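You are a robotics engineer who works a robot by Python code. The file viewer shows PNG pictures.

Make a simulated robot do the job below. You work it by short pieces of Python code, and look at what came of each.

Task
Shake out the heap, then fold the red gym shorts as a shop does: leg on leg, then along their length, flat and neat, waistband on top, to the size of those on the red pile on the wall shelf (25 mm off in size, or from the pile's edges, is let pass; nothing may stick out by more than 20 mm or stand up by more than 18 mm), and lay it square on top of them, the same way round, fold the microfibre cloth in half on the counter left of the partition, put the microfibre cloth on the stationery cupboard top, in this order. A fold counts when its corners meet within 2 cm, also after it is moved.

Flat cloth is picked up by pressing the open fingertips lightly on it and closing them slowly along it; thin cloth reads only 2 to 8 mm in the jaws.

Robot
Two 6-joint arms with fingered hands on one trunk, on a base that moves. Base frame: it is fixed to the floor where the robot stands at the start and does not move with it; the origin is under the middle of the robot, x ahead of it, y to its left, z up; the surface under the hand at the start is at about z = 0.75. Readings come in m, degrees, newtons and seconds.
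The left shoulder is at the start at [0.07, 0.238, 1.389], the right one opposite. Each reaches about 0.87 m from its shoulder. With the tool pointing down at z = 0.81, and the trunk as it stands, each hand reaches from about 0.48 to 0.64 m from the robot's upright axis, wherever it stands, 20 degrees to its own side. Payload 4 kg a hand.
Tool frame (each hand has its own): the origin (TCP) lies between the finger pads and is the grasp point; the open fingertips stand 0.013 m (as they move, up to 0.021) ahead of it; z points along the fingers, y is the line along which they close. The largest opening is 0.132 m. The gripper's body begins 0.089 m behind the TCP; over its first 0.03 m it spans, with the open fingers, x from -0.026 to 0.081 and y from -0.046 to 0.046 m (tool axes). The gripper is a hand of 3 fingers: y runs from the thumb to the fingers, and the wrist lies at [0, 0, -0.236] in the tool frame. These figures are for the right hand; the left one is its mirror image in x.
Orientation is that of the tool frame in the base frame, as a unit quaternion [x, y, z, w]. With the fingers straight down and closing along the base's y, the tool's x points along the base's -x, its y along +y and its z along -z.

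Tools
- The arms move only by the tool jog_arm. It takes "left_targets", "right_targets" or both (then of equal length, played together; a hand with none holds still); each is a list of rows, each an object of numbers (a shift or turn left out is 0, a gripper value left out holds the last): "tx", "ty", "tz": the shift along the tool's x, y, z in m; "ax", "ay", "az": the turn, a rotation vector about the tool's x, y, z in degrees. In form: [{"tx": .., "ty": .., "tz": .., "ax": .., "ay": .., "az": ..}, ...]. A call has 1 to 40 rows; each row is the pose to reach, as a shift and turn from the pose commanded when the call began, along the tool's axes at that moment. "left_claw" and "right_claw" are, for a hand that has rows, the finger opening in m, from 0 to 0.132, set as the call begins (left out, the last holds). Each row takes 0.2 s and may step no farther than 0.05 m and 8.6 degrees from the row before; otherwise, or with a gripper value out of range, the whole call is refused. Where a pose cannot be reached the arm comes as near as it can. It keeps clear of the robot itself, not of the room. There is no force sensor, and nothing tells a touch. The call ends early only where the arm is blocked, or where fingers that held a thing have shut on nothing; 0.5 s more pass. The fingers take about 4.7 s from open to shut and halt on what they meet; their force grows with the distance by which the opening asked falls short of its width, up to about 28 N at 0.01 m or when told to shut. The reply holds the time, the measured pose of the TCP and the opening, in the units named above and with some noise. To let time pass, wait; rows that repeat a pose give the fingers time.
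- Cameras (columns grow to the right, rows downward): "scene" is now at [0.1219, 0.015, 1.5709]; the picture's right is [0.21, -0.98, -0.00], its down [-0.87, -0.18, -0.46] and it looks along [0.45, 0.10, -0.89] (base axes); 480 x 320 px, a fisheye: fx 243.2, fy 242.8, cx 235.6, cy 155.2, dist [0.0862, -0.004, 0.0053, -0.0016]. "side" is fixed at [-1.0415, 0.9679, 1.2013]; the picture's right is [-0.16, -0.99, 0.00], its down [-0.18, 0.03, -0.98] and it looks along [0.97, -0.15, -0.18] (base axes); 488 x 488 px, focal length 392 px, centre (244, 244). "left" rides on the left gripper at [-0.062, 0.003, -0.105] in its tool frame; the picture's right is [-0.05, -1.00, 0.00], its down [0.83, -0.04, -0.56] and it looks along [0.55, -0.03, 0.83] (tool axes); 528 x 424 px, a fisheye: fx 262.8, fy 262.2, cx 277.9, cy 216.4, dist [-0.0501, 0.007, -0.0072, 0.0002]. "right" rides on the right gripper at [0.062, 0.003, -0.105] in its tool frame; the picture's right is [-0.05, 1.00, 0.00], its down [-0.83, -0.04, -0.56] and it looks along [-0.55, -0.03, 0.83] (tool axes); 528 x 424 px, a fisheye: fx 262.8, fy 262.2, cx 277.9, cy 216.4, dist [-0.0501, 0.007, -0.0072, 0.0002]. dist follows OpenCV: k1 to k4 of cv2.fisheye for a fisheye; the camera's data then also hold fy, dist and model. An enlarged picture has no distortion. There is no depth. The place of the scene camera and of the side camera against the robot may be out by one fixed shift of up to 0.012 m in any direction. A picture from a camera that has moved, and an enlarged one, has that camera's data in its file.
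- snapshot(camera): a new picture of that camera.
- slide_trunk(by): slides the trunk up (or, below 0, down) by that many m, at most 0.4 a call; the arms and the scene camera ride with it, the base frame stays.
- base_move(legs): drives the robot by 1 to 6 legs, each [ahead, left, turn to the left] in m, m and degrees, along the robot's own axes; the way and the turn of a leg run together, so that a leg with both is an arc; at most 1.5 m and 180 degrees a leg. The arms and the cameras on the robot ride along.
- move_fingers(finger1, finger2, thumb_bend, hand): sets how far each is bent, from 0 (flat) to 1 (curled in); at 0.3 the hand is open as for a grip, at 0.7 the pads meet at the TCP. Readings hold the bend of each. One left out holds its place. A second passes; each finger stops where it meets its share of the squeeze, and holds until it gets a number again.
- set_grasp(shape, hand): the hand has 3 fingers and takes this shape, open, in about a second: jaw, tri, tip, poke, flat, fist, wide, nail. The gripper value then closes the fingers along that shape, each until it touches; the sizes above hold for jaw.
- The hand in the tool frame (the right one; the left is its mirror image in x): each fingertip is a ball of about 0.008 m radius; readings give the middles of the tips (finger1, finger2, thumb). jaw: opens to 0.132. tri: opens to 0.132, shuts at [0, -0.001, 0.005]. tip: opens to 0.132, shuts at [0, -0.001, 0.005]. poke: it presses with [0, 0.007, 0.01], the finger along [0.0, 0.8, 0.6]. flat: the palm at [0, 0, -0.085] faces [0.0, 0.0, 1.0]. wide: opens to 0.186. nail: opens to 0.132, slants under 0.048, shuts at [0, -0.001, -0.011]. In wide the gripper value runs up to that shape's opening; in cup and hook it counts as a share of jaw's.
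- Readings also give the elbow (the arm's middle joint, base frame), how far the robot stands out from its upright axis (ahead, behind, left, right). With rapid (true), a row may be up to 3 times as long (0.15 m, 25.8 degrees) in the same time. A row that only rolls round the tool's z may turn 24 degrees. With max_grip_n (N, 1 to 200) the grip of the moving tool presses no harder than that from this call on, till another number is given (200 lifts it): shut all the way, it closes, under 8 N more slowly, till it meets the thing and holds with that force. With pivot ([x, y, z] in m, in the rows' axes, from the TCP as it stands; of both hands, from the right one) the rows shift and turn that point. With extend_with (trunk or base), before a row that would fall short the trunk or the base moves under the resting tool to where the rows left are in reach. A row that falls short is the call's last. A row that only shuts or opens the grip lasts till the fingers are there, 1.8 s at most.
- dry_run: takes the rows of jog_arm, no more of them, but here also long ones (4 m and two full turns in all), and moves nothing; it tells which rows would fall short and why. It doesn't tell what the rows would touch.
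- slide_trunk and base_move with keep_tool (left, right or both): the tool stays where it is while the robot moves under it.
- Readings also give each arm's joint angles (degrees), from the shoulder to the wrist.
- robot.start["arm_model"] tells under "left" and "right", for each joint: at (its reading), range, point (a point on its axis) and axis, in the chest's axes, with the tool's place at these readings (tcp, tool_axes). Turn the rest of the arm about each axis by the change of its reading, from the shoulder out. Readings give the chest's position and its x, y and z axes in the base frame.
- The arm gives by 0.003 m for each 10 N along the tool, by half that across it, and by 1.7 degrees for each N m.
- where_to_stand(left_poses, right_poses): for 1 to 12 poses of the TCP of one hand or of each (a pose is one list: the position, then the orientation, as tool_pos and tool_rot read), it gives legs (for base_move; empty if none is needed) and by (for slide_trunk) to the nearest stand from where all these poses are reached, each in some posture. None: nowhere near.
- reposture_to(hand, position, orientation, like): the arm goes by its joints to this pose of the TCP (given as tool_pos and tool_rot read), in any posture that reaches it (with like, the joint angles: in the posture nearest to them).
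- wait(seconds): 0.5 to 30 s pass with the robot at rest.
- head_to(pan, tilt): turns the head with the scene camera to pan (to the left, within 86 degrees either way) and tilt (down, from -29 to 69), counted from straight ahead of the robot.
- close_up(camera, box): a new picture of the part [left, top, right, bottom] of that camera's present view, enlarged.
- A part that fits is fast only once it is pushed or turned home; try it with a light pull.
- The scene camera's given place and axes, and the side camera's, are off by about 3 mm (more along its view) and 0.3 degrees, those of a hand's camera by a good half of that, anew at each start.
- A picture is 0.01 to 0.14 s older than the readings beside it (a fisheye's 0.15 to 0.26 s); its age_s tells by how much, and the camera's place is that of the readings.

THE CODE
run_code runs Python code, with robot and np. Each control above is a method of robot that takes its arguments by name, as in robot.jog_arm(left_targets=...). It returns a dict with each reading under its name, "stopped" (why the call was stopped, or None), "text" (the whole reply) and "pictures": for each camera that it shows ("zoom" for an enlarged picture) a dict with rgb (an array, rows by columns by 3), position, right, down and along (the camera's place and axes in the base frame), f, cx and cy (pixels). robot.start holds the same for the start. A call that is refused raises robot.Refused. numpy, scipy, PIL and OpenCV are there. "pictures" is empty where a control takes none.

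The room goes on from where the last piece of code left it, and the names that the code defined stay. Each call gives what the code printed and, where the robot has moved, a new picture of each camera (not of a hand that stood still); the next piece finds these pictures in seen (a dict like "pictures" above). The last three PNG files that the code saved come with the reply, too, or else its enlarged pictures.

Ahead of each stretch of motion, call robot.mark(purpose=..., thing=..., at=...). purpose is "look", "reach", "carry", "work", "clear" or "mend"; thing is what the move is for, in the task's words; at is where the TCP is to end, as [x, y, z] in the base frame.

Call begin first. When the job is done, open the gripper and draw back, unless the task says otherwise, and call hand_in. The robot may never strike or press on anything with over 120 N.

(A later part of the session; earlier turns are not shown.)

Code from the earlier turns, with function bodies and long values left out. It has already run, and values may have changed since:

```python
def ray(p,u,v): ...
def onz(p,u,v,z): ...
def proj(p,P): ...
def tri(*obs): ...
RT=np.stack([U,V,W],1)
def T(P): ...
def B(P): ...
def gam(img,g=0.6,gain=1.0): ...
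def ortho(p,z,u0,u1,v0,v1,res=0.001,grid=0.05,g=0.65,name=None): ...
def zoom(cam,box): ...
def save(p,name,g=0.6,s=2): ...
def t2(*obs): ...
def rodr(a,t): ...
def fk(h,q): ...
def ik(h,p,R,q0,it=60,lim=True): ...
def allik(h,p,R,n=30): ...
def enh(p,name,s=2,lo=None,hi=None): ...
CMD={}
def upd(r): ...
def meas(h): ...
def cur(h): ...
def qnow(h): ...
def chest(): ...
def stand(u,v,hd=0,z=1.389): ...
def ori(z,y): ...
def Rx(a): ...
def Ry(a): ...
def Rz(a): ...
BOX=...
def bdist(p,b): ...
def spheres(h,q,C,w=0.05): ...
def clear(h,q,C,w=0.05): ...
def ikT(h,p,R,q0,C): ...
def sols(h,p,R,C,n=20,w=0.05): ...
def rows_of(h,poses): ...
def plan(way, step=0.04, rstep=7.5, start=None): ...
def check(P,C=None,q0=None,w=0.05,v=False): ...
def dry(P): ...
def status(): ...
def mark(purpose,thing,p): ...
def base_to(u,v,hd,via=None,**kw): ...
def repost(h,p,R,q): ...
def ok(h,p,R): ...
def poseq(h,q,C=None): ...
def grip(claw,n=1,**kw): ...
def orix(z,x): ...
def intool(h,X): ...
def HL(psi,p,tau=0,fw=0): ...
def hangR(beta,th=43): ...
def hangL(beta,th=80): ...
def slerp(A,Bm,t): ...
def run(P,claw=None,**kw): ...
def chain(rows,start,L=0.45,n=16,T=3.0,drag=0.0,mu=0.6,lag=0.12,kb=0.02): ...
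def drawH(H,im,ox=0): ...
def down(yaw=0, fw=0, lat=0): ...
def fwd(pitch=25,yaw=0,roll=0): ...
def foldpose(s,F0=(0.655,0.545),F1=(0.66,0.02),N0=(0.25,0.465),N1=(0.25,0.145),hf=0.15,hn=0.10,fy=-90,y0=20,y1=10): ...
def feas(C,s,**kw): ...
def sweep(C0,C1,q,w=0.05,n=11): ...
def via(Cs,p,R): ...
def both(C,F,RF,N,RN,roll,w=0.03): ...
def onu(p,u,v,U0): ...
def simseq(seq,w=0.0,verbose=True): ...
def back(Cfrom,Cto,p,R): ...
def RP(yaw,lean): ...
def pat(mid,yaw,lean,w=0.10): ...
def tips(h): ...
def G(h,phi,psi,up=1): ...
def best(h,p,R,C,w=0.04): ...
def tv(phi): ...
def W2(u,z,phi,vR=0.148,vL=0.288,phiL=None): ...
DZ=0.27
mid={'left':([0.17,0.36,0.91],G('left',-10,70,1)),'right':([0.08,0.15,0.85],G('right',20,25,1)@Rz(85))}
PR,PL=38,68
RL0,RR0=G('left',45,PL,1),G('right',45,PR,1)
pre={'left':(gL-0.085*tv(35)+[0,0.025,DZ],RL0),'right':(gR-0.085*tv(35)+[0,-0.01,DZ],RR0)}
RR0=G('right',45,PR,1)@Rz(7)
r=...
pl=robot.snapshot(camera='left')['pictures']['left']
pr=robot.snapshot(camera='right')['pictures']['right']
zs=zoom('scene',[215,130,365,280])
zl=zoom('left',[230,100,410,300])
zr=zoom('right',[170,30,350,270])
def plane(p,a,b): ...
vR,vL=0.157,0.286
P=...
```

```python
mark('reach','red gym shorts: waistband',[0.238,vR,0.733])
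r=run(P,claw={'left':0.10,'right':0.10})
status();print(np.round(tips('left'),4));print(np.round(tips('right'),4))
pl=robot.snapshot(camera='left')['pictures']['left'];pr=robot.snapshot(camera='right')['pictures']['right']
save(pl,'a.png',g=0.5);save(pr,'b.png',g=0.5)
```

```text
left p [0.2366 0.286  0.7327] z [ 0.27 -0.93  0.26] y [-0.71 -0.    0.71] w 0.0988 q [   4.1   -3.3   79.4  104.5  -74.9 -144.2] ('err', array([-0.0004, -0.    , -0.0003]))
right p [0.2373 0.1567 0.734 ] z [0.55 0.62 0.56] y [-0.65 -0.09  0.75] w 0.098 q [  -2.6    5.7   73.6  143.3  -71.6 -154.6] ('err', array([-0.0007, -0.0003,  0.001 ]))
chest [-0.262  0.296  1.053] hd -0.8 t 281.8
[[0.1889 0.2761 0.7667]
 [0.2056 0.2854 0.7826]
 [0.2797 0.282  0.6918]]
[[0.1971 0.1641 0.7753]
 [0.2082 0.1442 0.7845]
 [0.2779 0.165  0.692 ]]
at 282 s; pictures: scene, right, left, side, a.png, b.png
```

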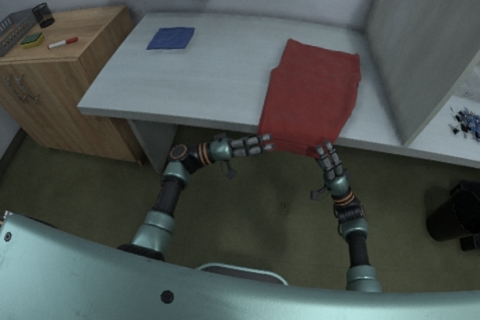

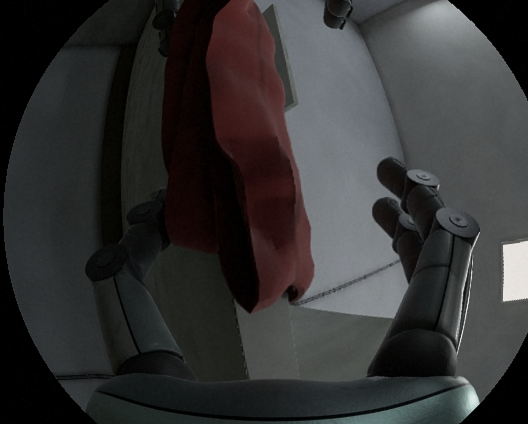

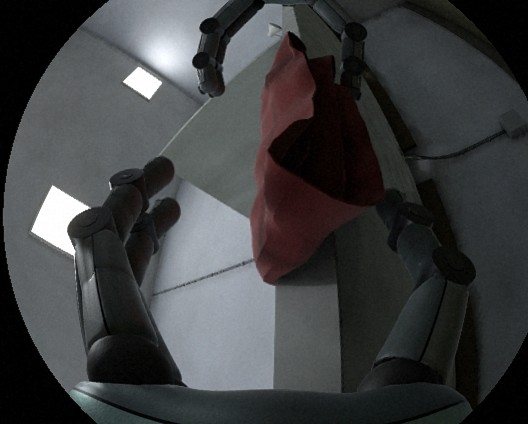

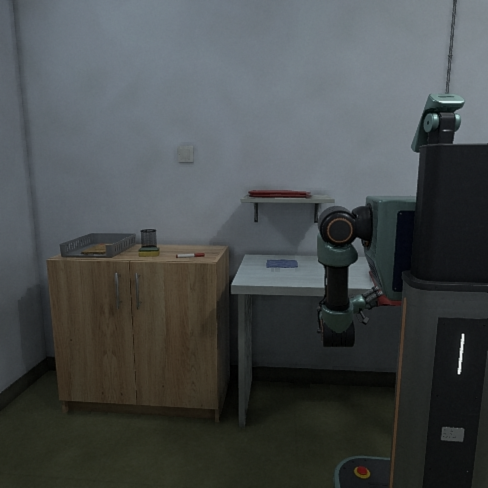

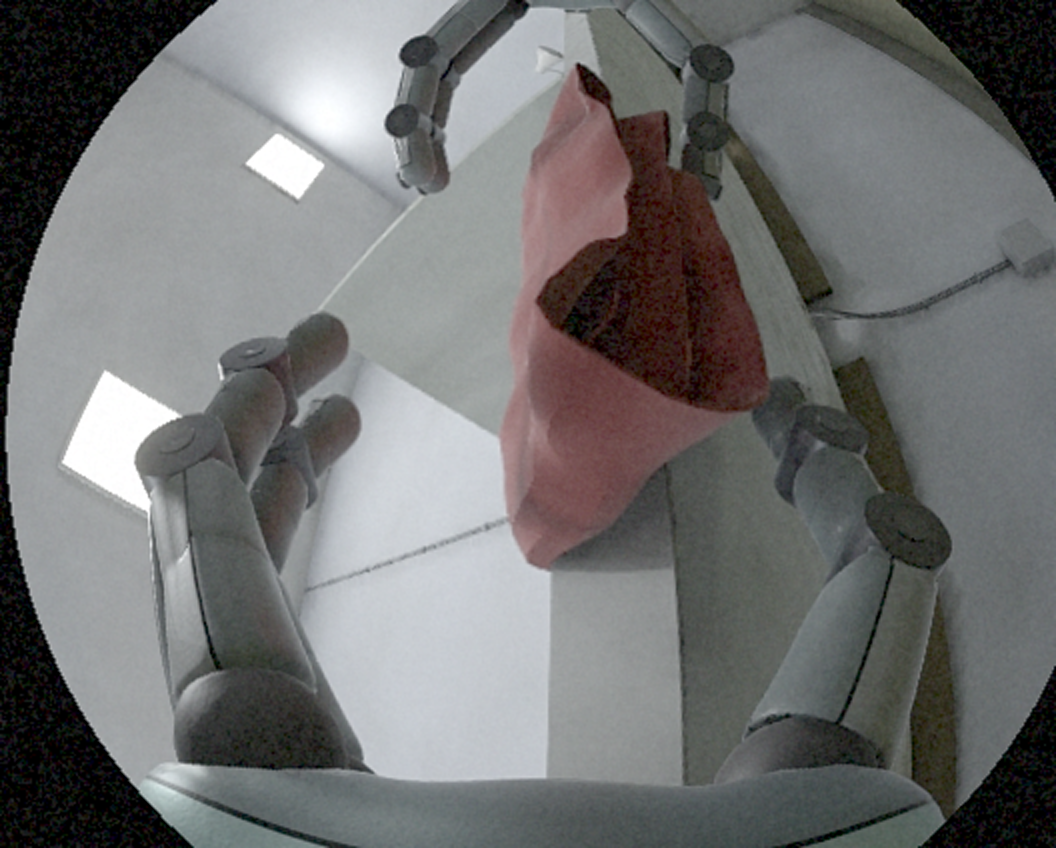

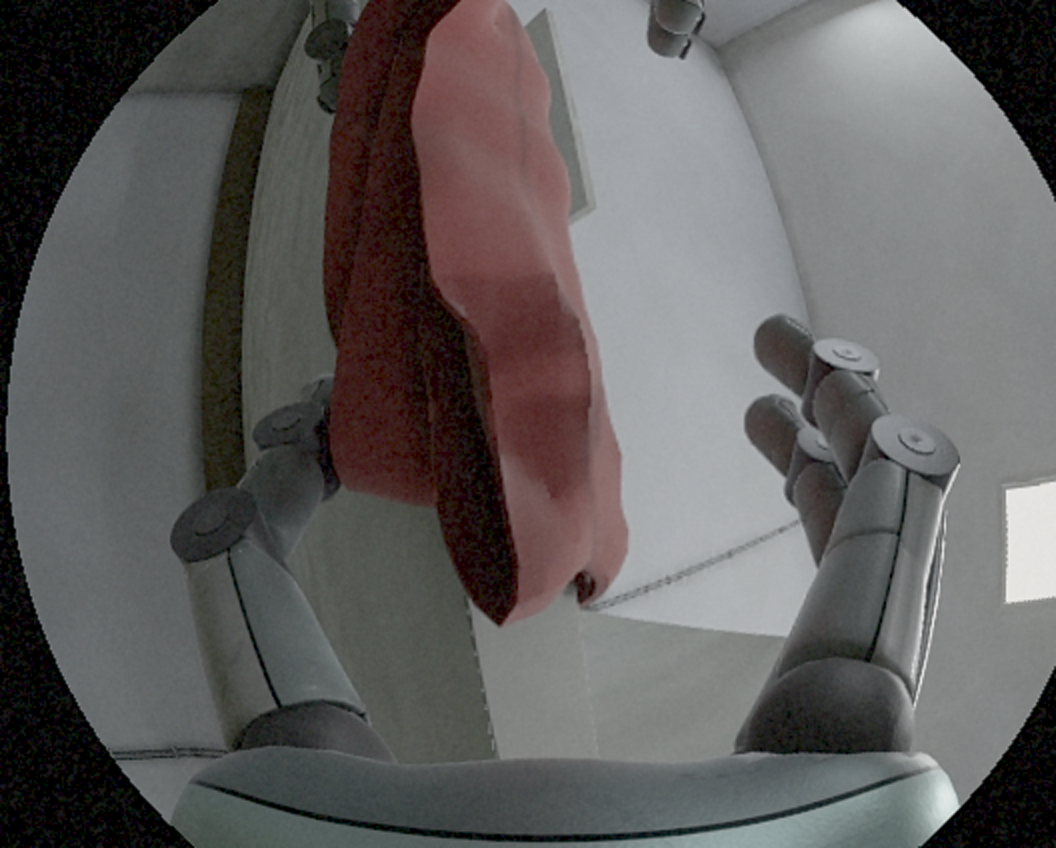

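```python
vL=0.278
RL1,RR1=G('left',35,PL,1),G('right',35,PR,1)@Rz(4)
P=plan({'left':[([0.212,vL,0.737],RL0),([0.200,vL,0.743],RL1)],'right':[([0.212,vR,0.737],RR0),([0.203,vR-0.002,0.741],RR1)]},step=[0.007,0.002])
check(P,w=0.06)
r=run(P,claw={'left':0.045,'right':0.045})
status();print(np.round(tips('left'),4));print(np.round(tips('right'),4))
pl=robot.snapshot(camera='left')['pictures']['left'];pr=robot.snapshot(camera='right')['pictures']['right']
save(pl,'a.png',g=0.5);save(pr,'b.png',g=0.5)
zs=zoom('scene',[245,105,345,185]);save(zs,'c.png',g=0.6,s=2)
```

```text
left rows 11 ikerr 0.0001 maxdq 2 clear (0.021, 'counter', 'palm', 0) qend [  -4.   -5.   92.   99.  -72. -129.]
right rows 11 ikerr 0.0001 maxdq 2 clear (0.066, 'counter', 'palm', 0) qend [ -14.    7.   90.  141.  -59. -147.]
arm-arm 0.095
left p [0.2    0.2778 0.7429] z [ 0.31 -0.93  0.22] y [-0.58  0.    0.82] w 0.0441 q [  -4.7   -5.5   92.6   98.5  -72.1 -129.6] ('err', array([ 0.    , -0.0002, -0.0001]))
right p [0.2023 0.1546 0.7413] z [0.65 0.61 0.45] y [-0.54 -0.05  0.84] w 0.0445 q [ -14.8    7.6   91.1  141.   -59.2 -147.4] ('err', array([-0.0007, -0.0004,  0.0003]))
chest [-0.263  0.296  1.053] hd -0.8 t 284.4
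[[0.1749 0.2683 0.762 ]
 [0.1938 0.278  0.7755]
 [0.2198 0.2742 0.7174]]
[[0.1835 0.1661 0.7653]
 [0.1959 0.1467 0.7725]
 [0.2223 0.1585 0.7154]]
at 284 s; pictures: scene, right, left, side, a.png, b.png, c.png
```

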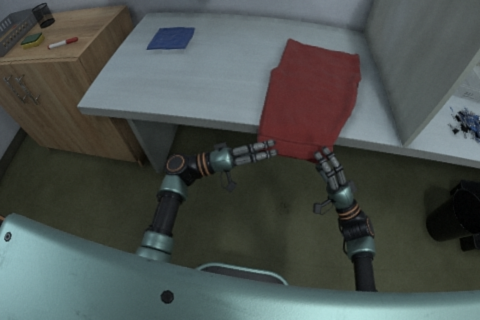

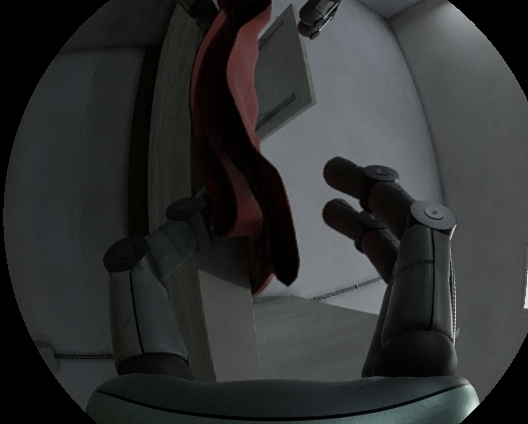

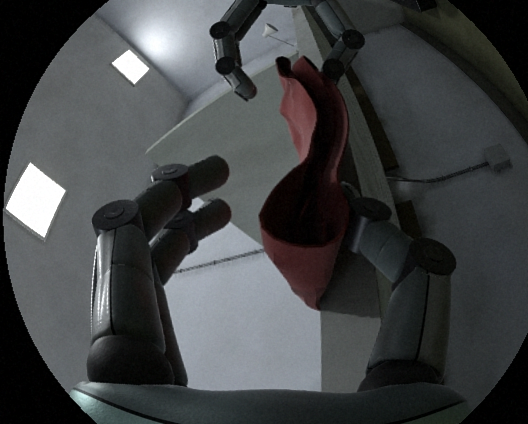

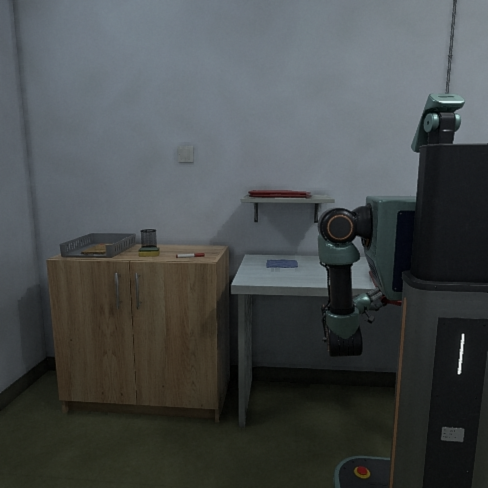

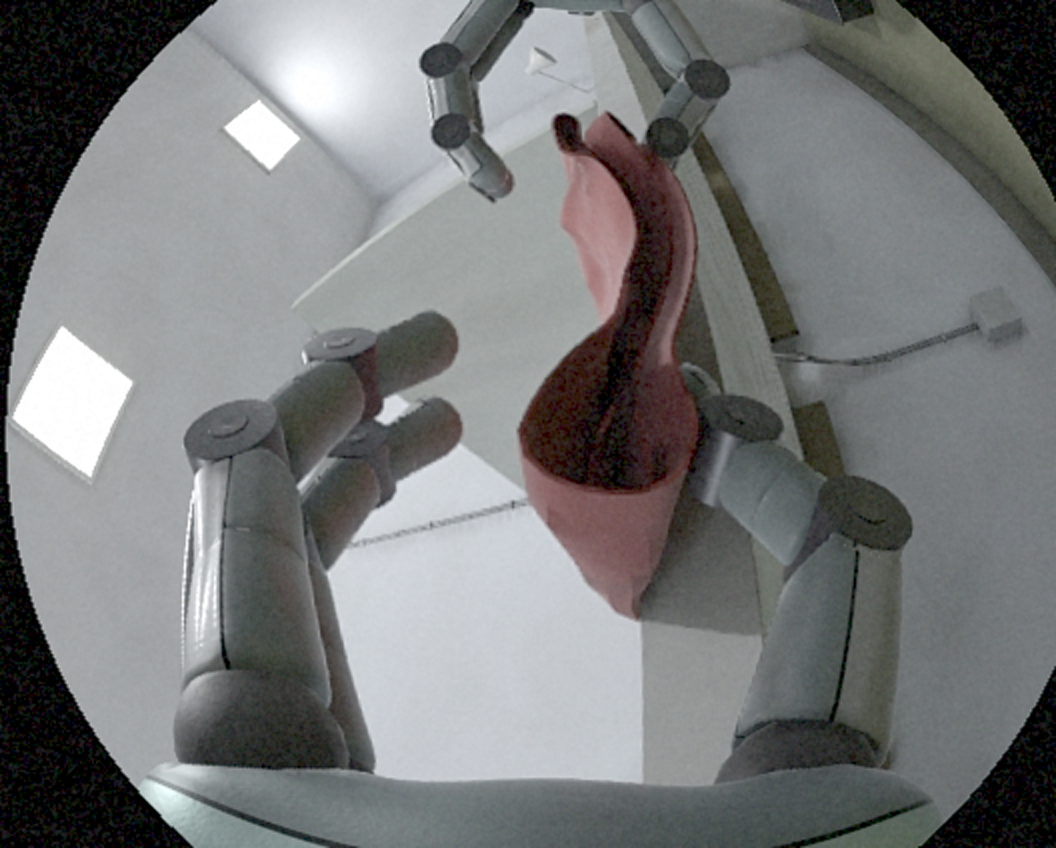

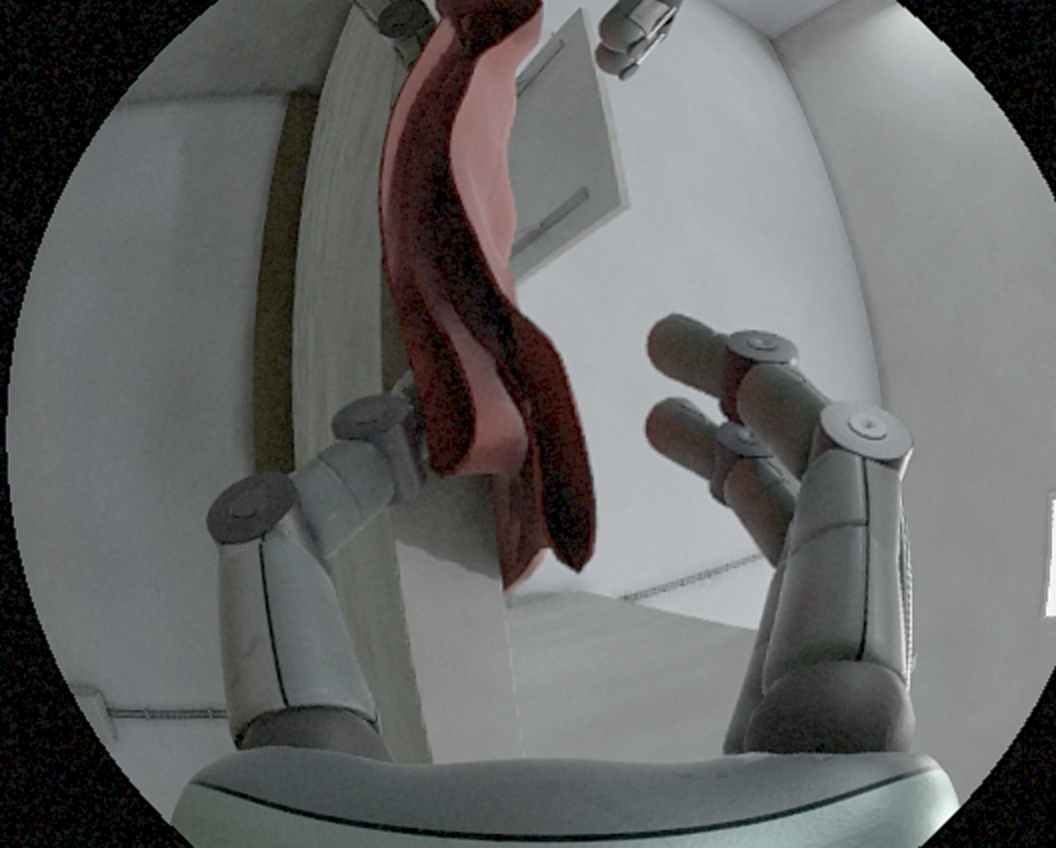

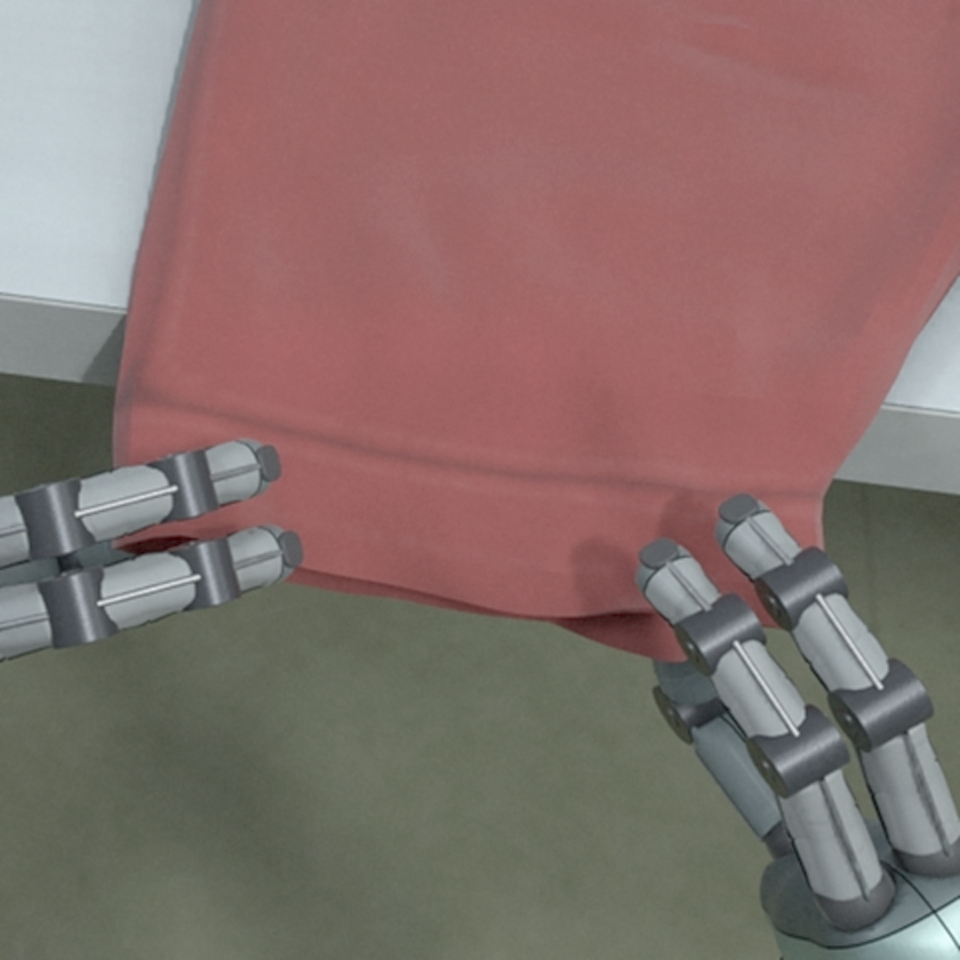

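```python
print('top corner',t2((pl,566/2,115/2),(pr,581/2,571/2)))
print('lower corner',t2((pl,608/2,113/2),(pr,443/2,475/2)))
print('lower seam',t2((pl,585/2,142/2),(pr,515/2,472/2)))
zl=zoom('left',[230,30,380,130]);zr=zoom('right',[180,130,340,320])
save(zl,'a.png',g=0.45,s=2);save(zr,'b.png',g=0.45,s=2)
for x,y in ((600,491),(520,435),(697,420)):
    o,d=ray(pl,x/2,y/2);o=T(o);d=RT.T@d;print(np.round([o+d*s for s in (0.09,0.10,0.11)],3).tolist())
```

```text
top corner (array([0.1927, 0.1171, 0.7375]), [0.001, 0.001])
lower corner (array([0.1948, 0.14  , 0.714 ]), [0.0028, 0.0028])
lower seam (array([0.2022, 0.1396, 0.7313]), [0.0011, 0.0011])
[[0.19, 0.309, 0.727], [0.198, 0.305, 0.731], [0.206, 0.3, 0.735]]
[[0.179, 0.301, 0.736], [0.185, 0.296, 0.741], [0.192, 0.29, 0.746]]
[[0.192, 0.3, 0.708], [0.2, 0.295, 0.71], [0.208, 0.289, 0.712]]
at 284 s; pictures: a.png, b.png
```

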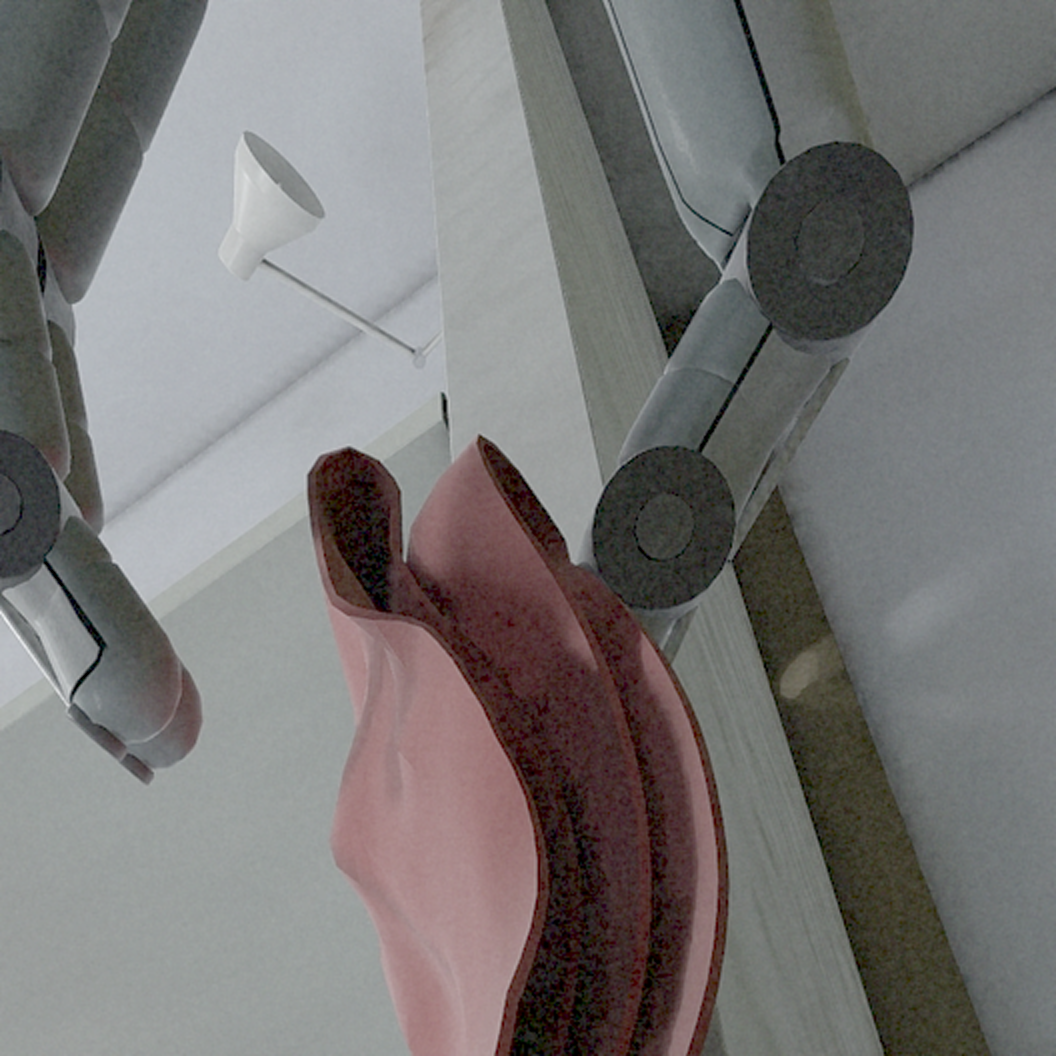

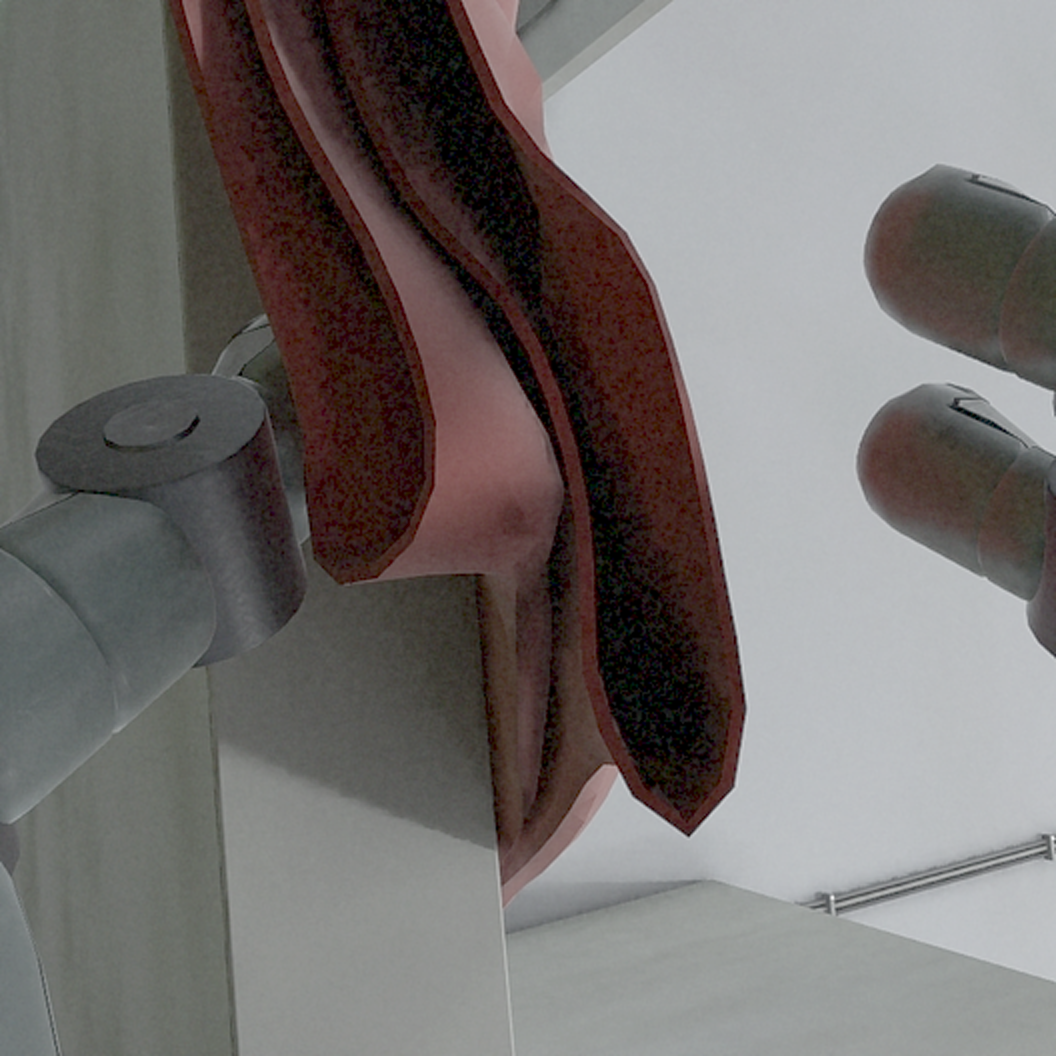

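```python
RR2=G('right',32,PR,1)@Rz(34)
th=np.array([0.2223,0.160,0.717])
pA=th-RR2@np.array([0,-0.031,0.004]);pB=np.array([0.222,0.162,0.724])-RR2@np.array([0,-0.011,0.004]);print(pA,pB,RR2[:,1])
P=plan({'right':[(pA,RR2)]},step=0.01);check(P,w=0.045)
mark('reach','red gym shorts: waistband',pB)
r=run(P)
P=plan({'right':[(pB,RR2)]},step=0.0016);print(len(P['right']))
r=run(P,claw={'right':0.0},max_grip_n=10)
status();print(np.round(tips('right'),4))
pl=robot.snapshot(camera='left')['pictures']['left'];pr=robot.snapshot(camera='right')['pictures']['right']
zl=zoom('left',[200,20,400,320]);zr=zoom('right',[150,100,390,340])
save(zl,'a.png',g=0.45,s=2);save(zr,'b.png',g=0.45,s=2)
zs=zoom('scene',[245,105,345,185]);save(zs,'c.png',g=0.6,s=2)
```

```text
[0.2151 0.1439 0.7428] [0.2177 0.1547 0.7321] [-0.1474 -0.4407  0.8855]
right rows 5 ikerr 0.0002 maxdq 7 clear (0.091, 'counter', 'palm', 4) qend [ -14.    9.   91.  141.  -56. -113.]
10
left p [0.2001 0.2779 0.7428] z [ 0.31 -0.93  0.22] y [-0.58  0.    0.82] w 0.0441 q [  -4.7   -5.4   92.6   98.6  -72.1 -129.7] ('err', array([ 0.0001, -0.0001, -0.0002]))
right p [0.2167 0.1551 0.7327] z [0.66 0.61 0.43] y [-0.16 -0.44  0.88] w 0.0 q [ -13.     7.2   89.2  139.5  -57.7 -114.8] ('err', array([-0.001 ,  0.0004,  0.0006]))
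chest [-0.263  0.296  1.053] hd -0.8 t 288.4
[[0.2116 0.1638 0.7437]
 [0.2282 0.1467 0.7416]
 [0.2212 0.1633 0.7253]]
at 288 s; pictures: scene, right, side, a.png, b.png, c.png
```

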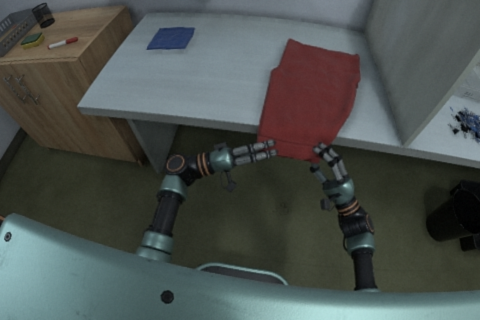

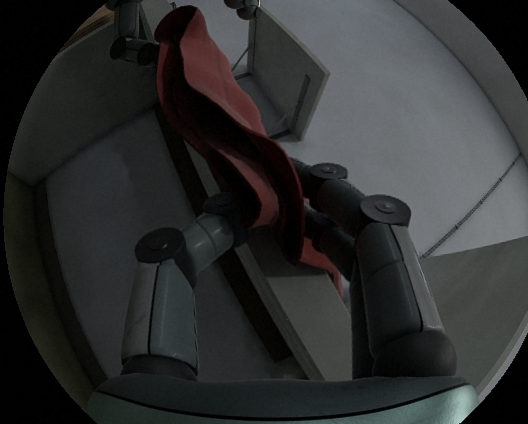

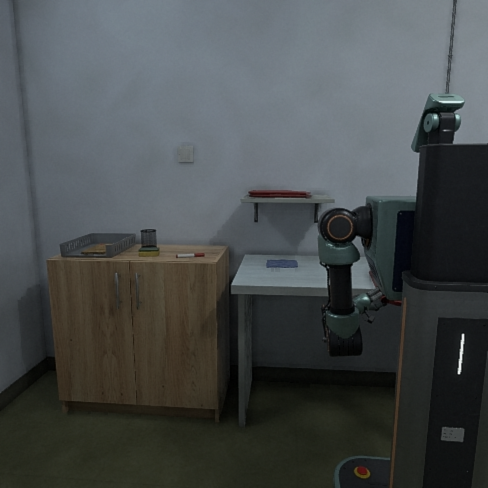

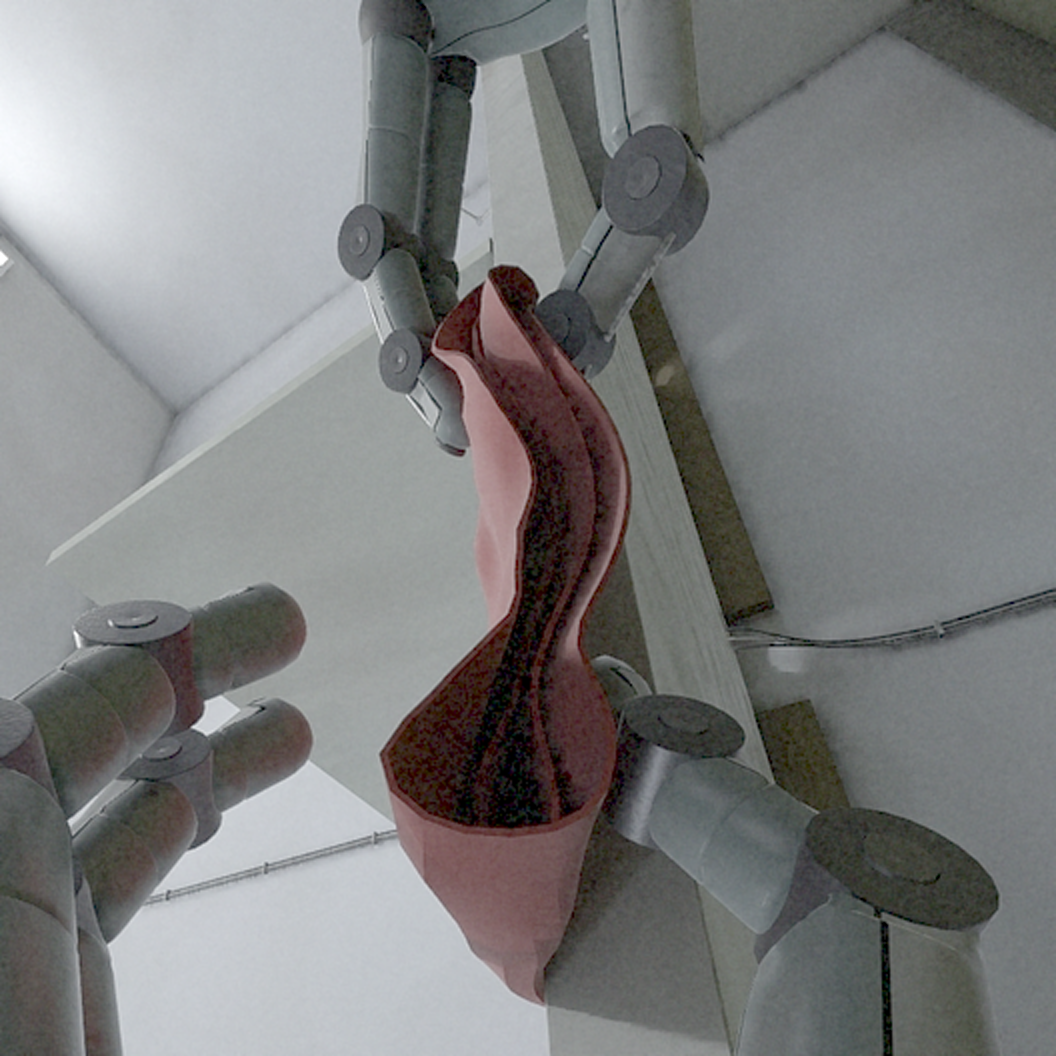

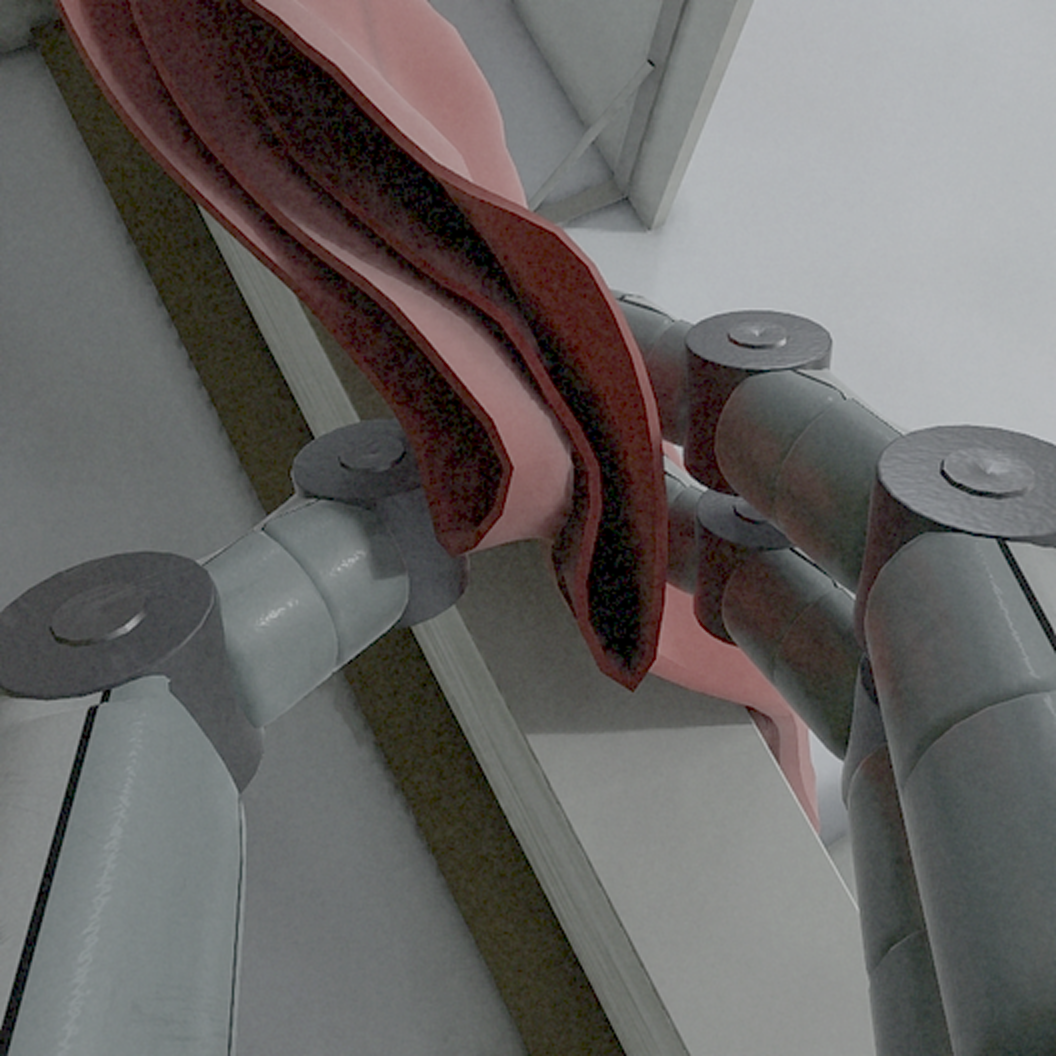

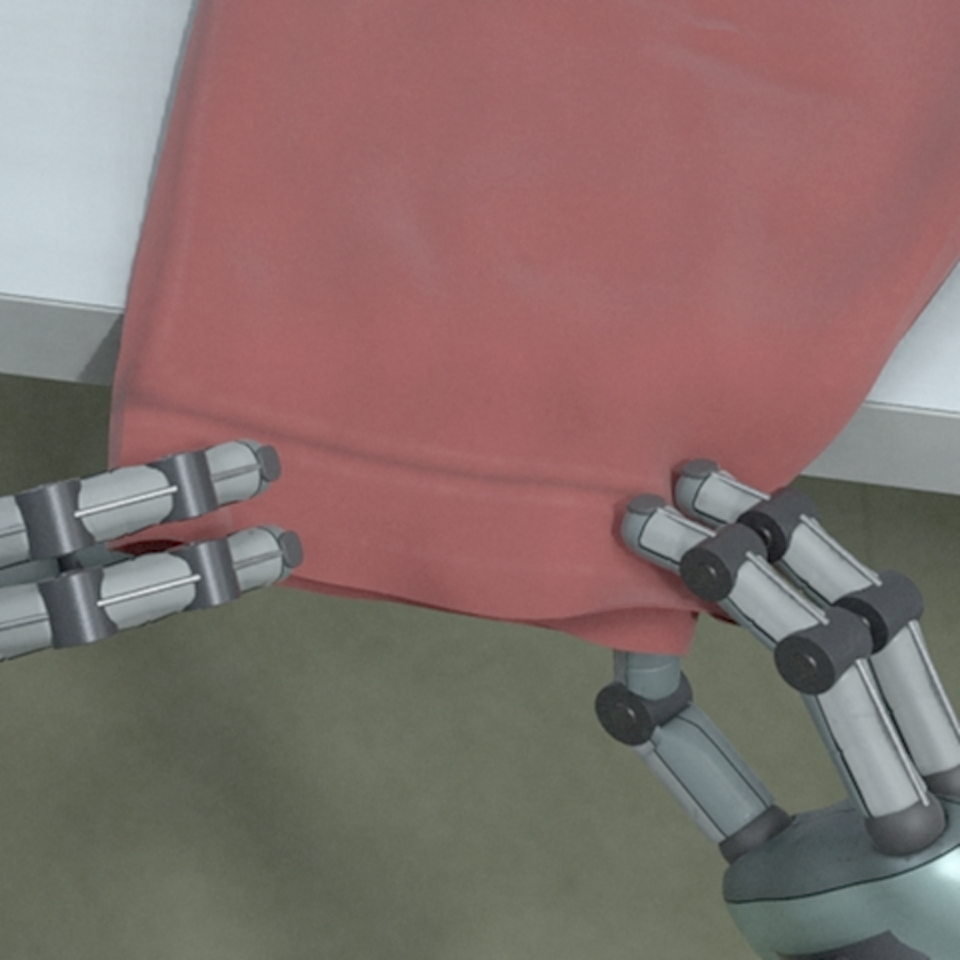

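```python
print('top corner',t2((zr,632/2,690/2),(zs,738/2,622/2)))
print('lower corner',t2((zr,457/2,555/2),(zs,690/2,653/2)),t2((zr,457/2,555/2),(zl,500/2,267/2)))
zr3=zoom('right',[120,0,280,130]);save(zr3,'a.png',g=0.4,s=2)
z3=zoom('scene',[235,20,385,170]);ortho(z3,0.762,0.15,0.75,-0.06,0.36,res=0.0006,name='b.png')
```

```text
top corner (array([0.2031, 0.1286, 0.7225]), [0.003, 0.003])
lower corner (array([0.1957, 0.1444, 0.7135]), [0.002, 0.002]) (array([0.1913, 0.1458, 0.7154]), [0.003, 0.003])
at 288 s; pictures: a.png, b.png
```

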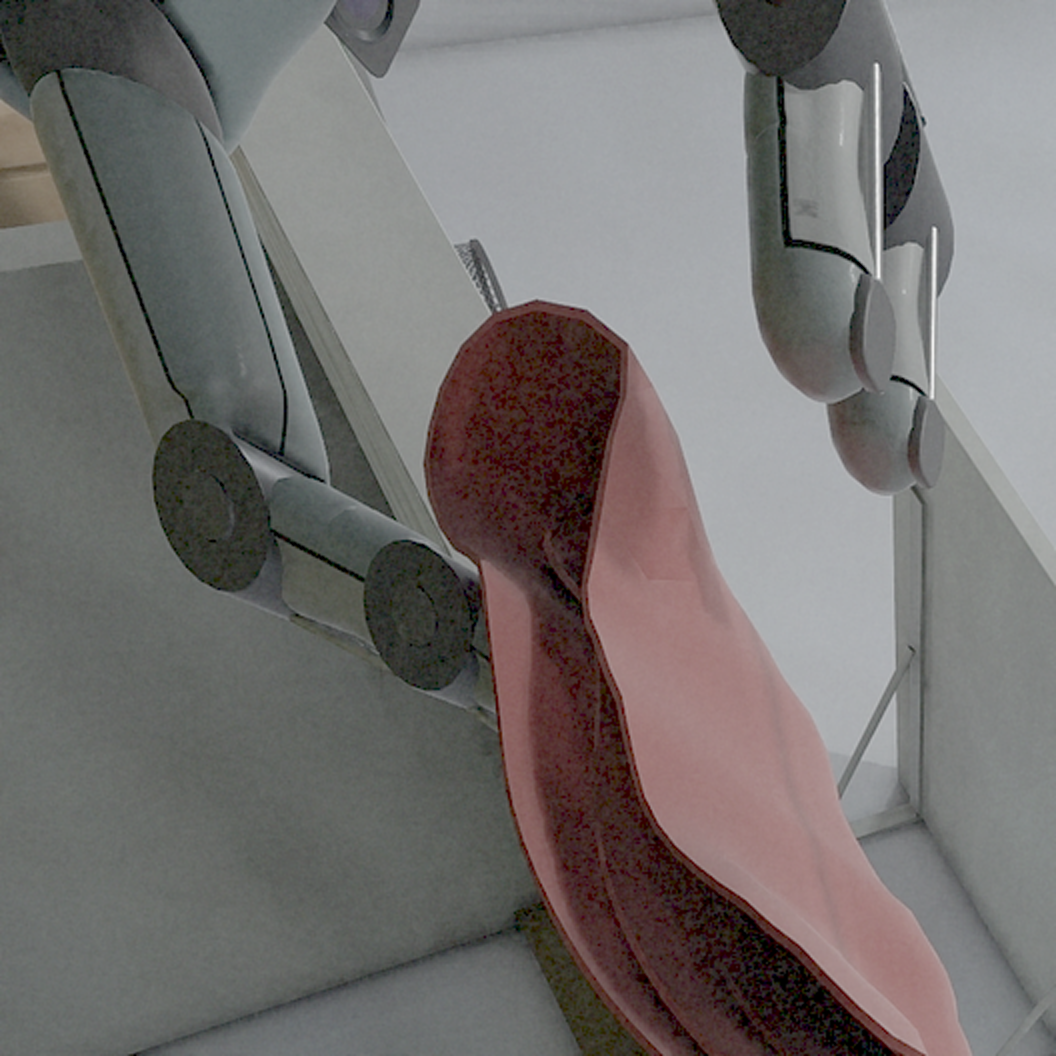

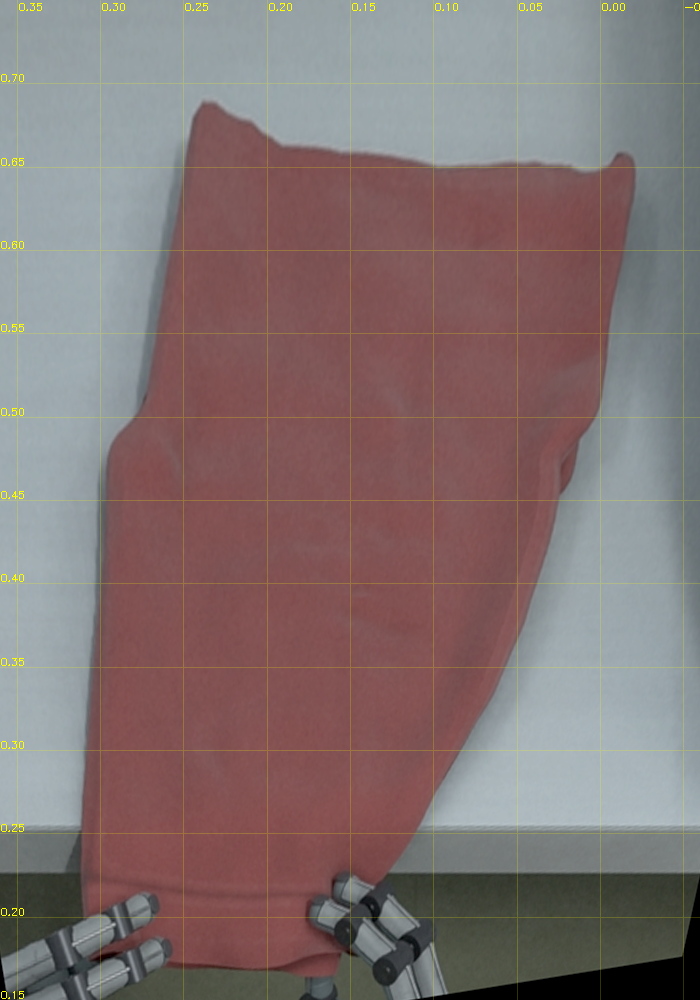

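```python
RR3=G('right',30,PR,1)@Rz(8)
RL2=G('left',32,PL,1)
P=plan({'left':[([0.207,0.293,0.741],RL2),([0.214,0.296,0.736],RL2)],'right':[([0.215,0.154,0.734],RR3),([0.214,0.154,0.734],RR3)]},step=[0.004,0.0014]);check(P,w=0.03)
r=run(P,claw={'left':0.0},max_grip_n=10)
status();print(np.round(tips('left'),4))
zl=zoom('left',[170,20,410,320]);zr=zoom('right',[120,0,390,340])
save(zl,'a.png',g=0.45,s=2);save(zr,'b.png',g=0.45,s=2)
zs=zoom('scene',[245,105,345,185]);save(zs,'c.png',g=0.6,s=2)
```

```text
left rows 12 ikerr 0.0001 maxdq 1 clear (0.043, 'counter', 'palm', 11) qend [  -2.   -2.   90.  101.  -71. -127.]
right rows 12 ikerr 0.0002 maxdq 5 clear (0.09, 'counter', 'palm', 2) qend [ -14.    8.   92.  138.  -55. -138.]
arm-arm 0.097
left p [0.2136 0.2959 0.7362] z [ 0.32 -0.93  0.2 ] y [-0.53  0.    0.85] w 0.0 q [  -2.7   -2.3   90.3  100.9  -71.3 -126.9] ('err', array([-0.0004, -0.0001,  0.0002]))
right p [0.2138 0.154  0.7344] z [0.68 0.62 0.39] y [-0.42 -0.11  0.9 ] w 0.0 q [ -14.6    7.9   92.1  138.3  -55.1 -137.8] ('err', array([-0.0002,  0.    ,  0.0004]))
chest [-0.263  0.296  1.053] hd -0.8 t 291.3
[[0.2033 0.2853 0.737 ]
 [0.2203 0.2949 0.7513]
 [0.2206 0.2905 0.7283]]
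at 292 s; pictures: scene, right, left, side, a.png, b.png, c.png
```

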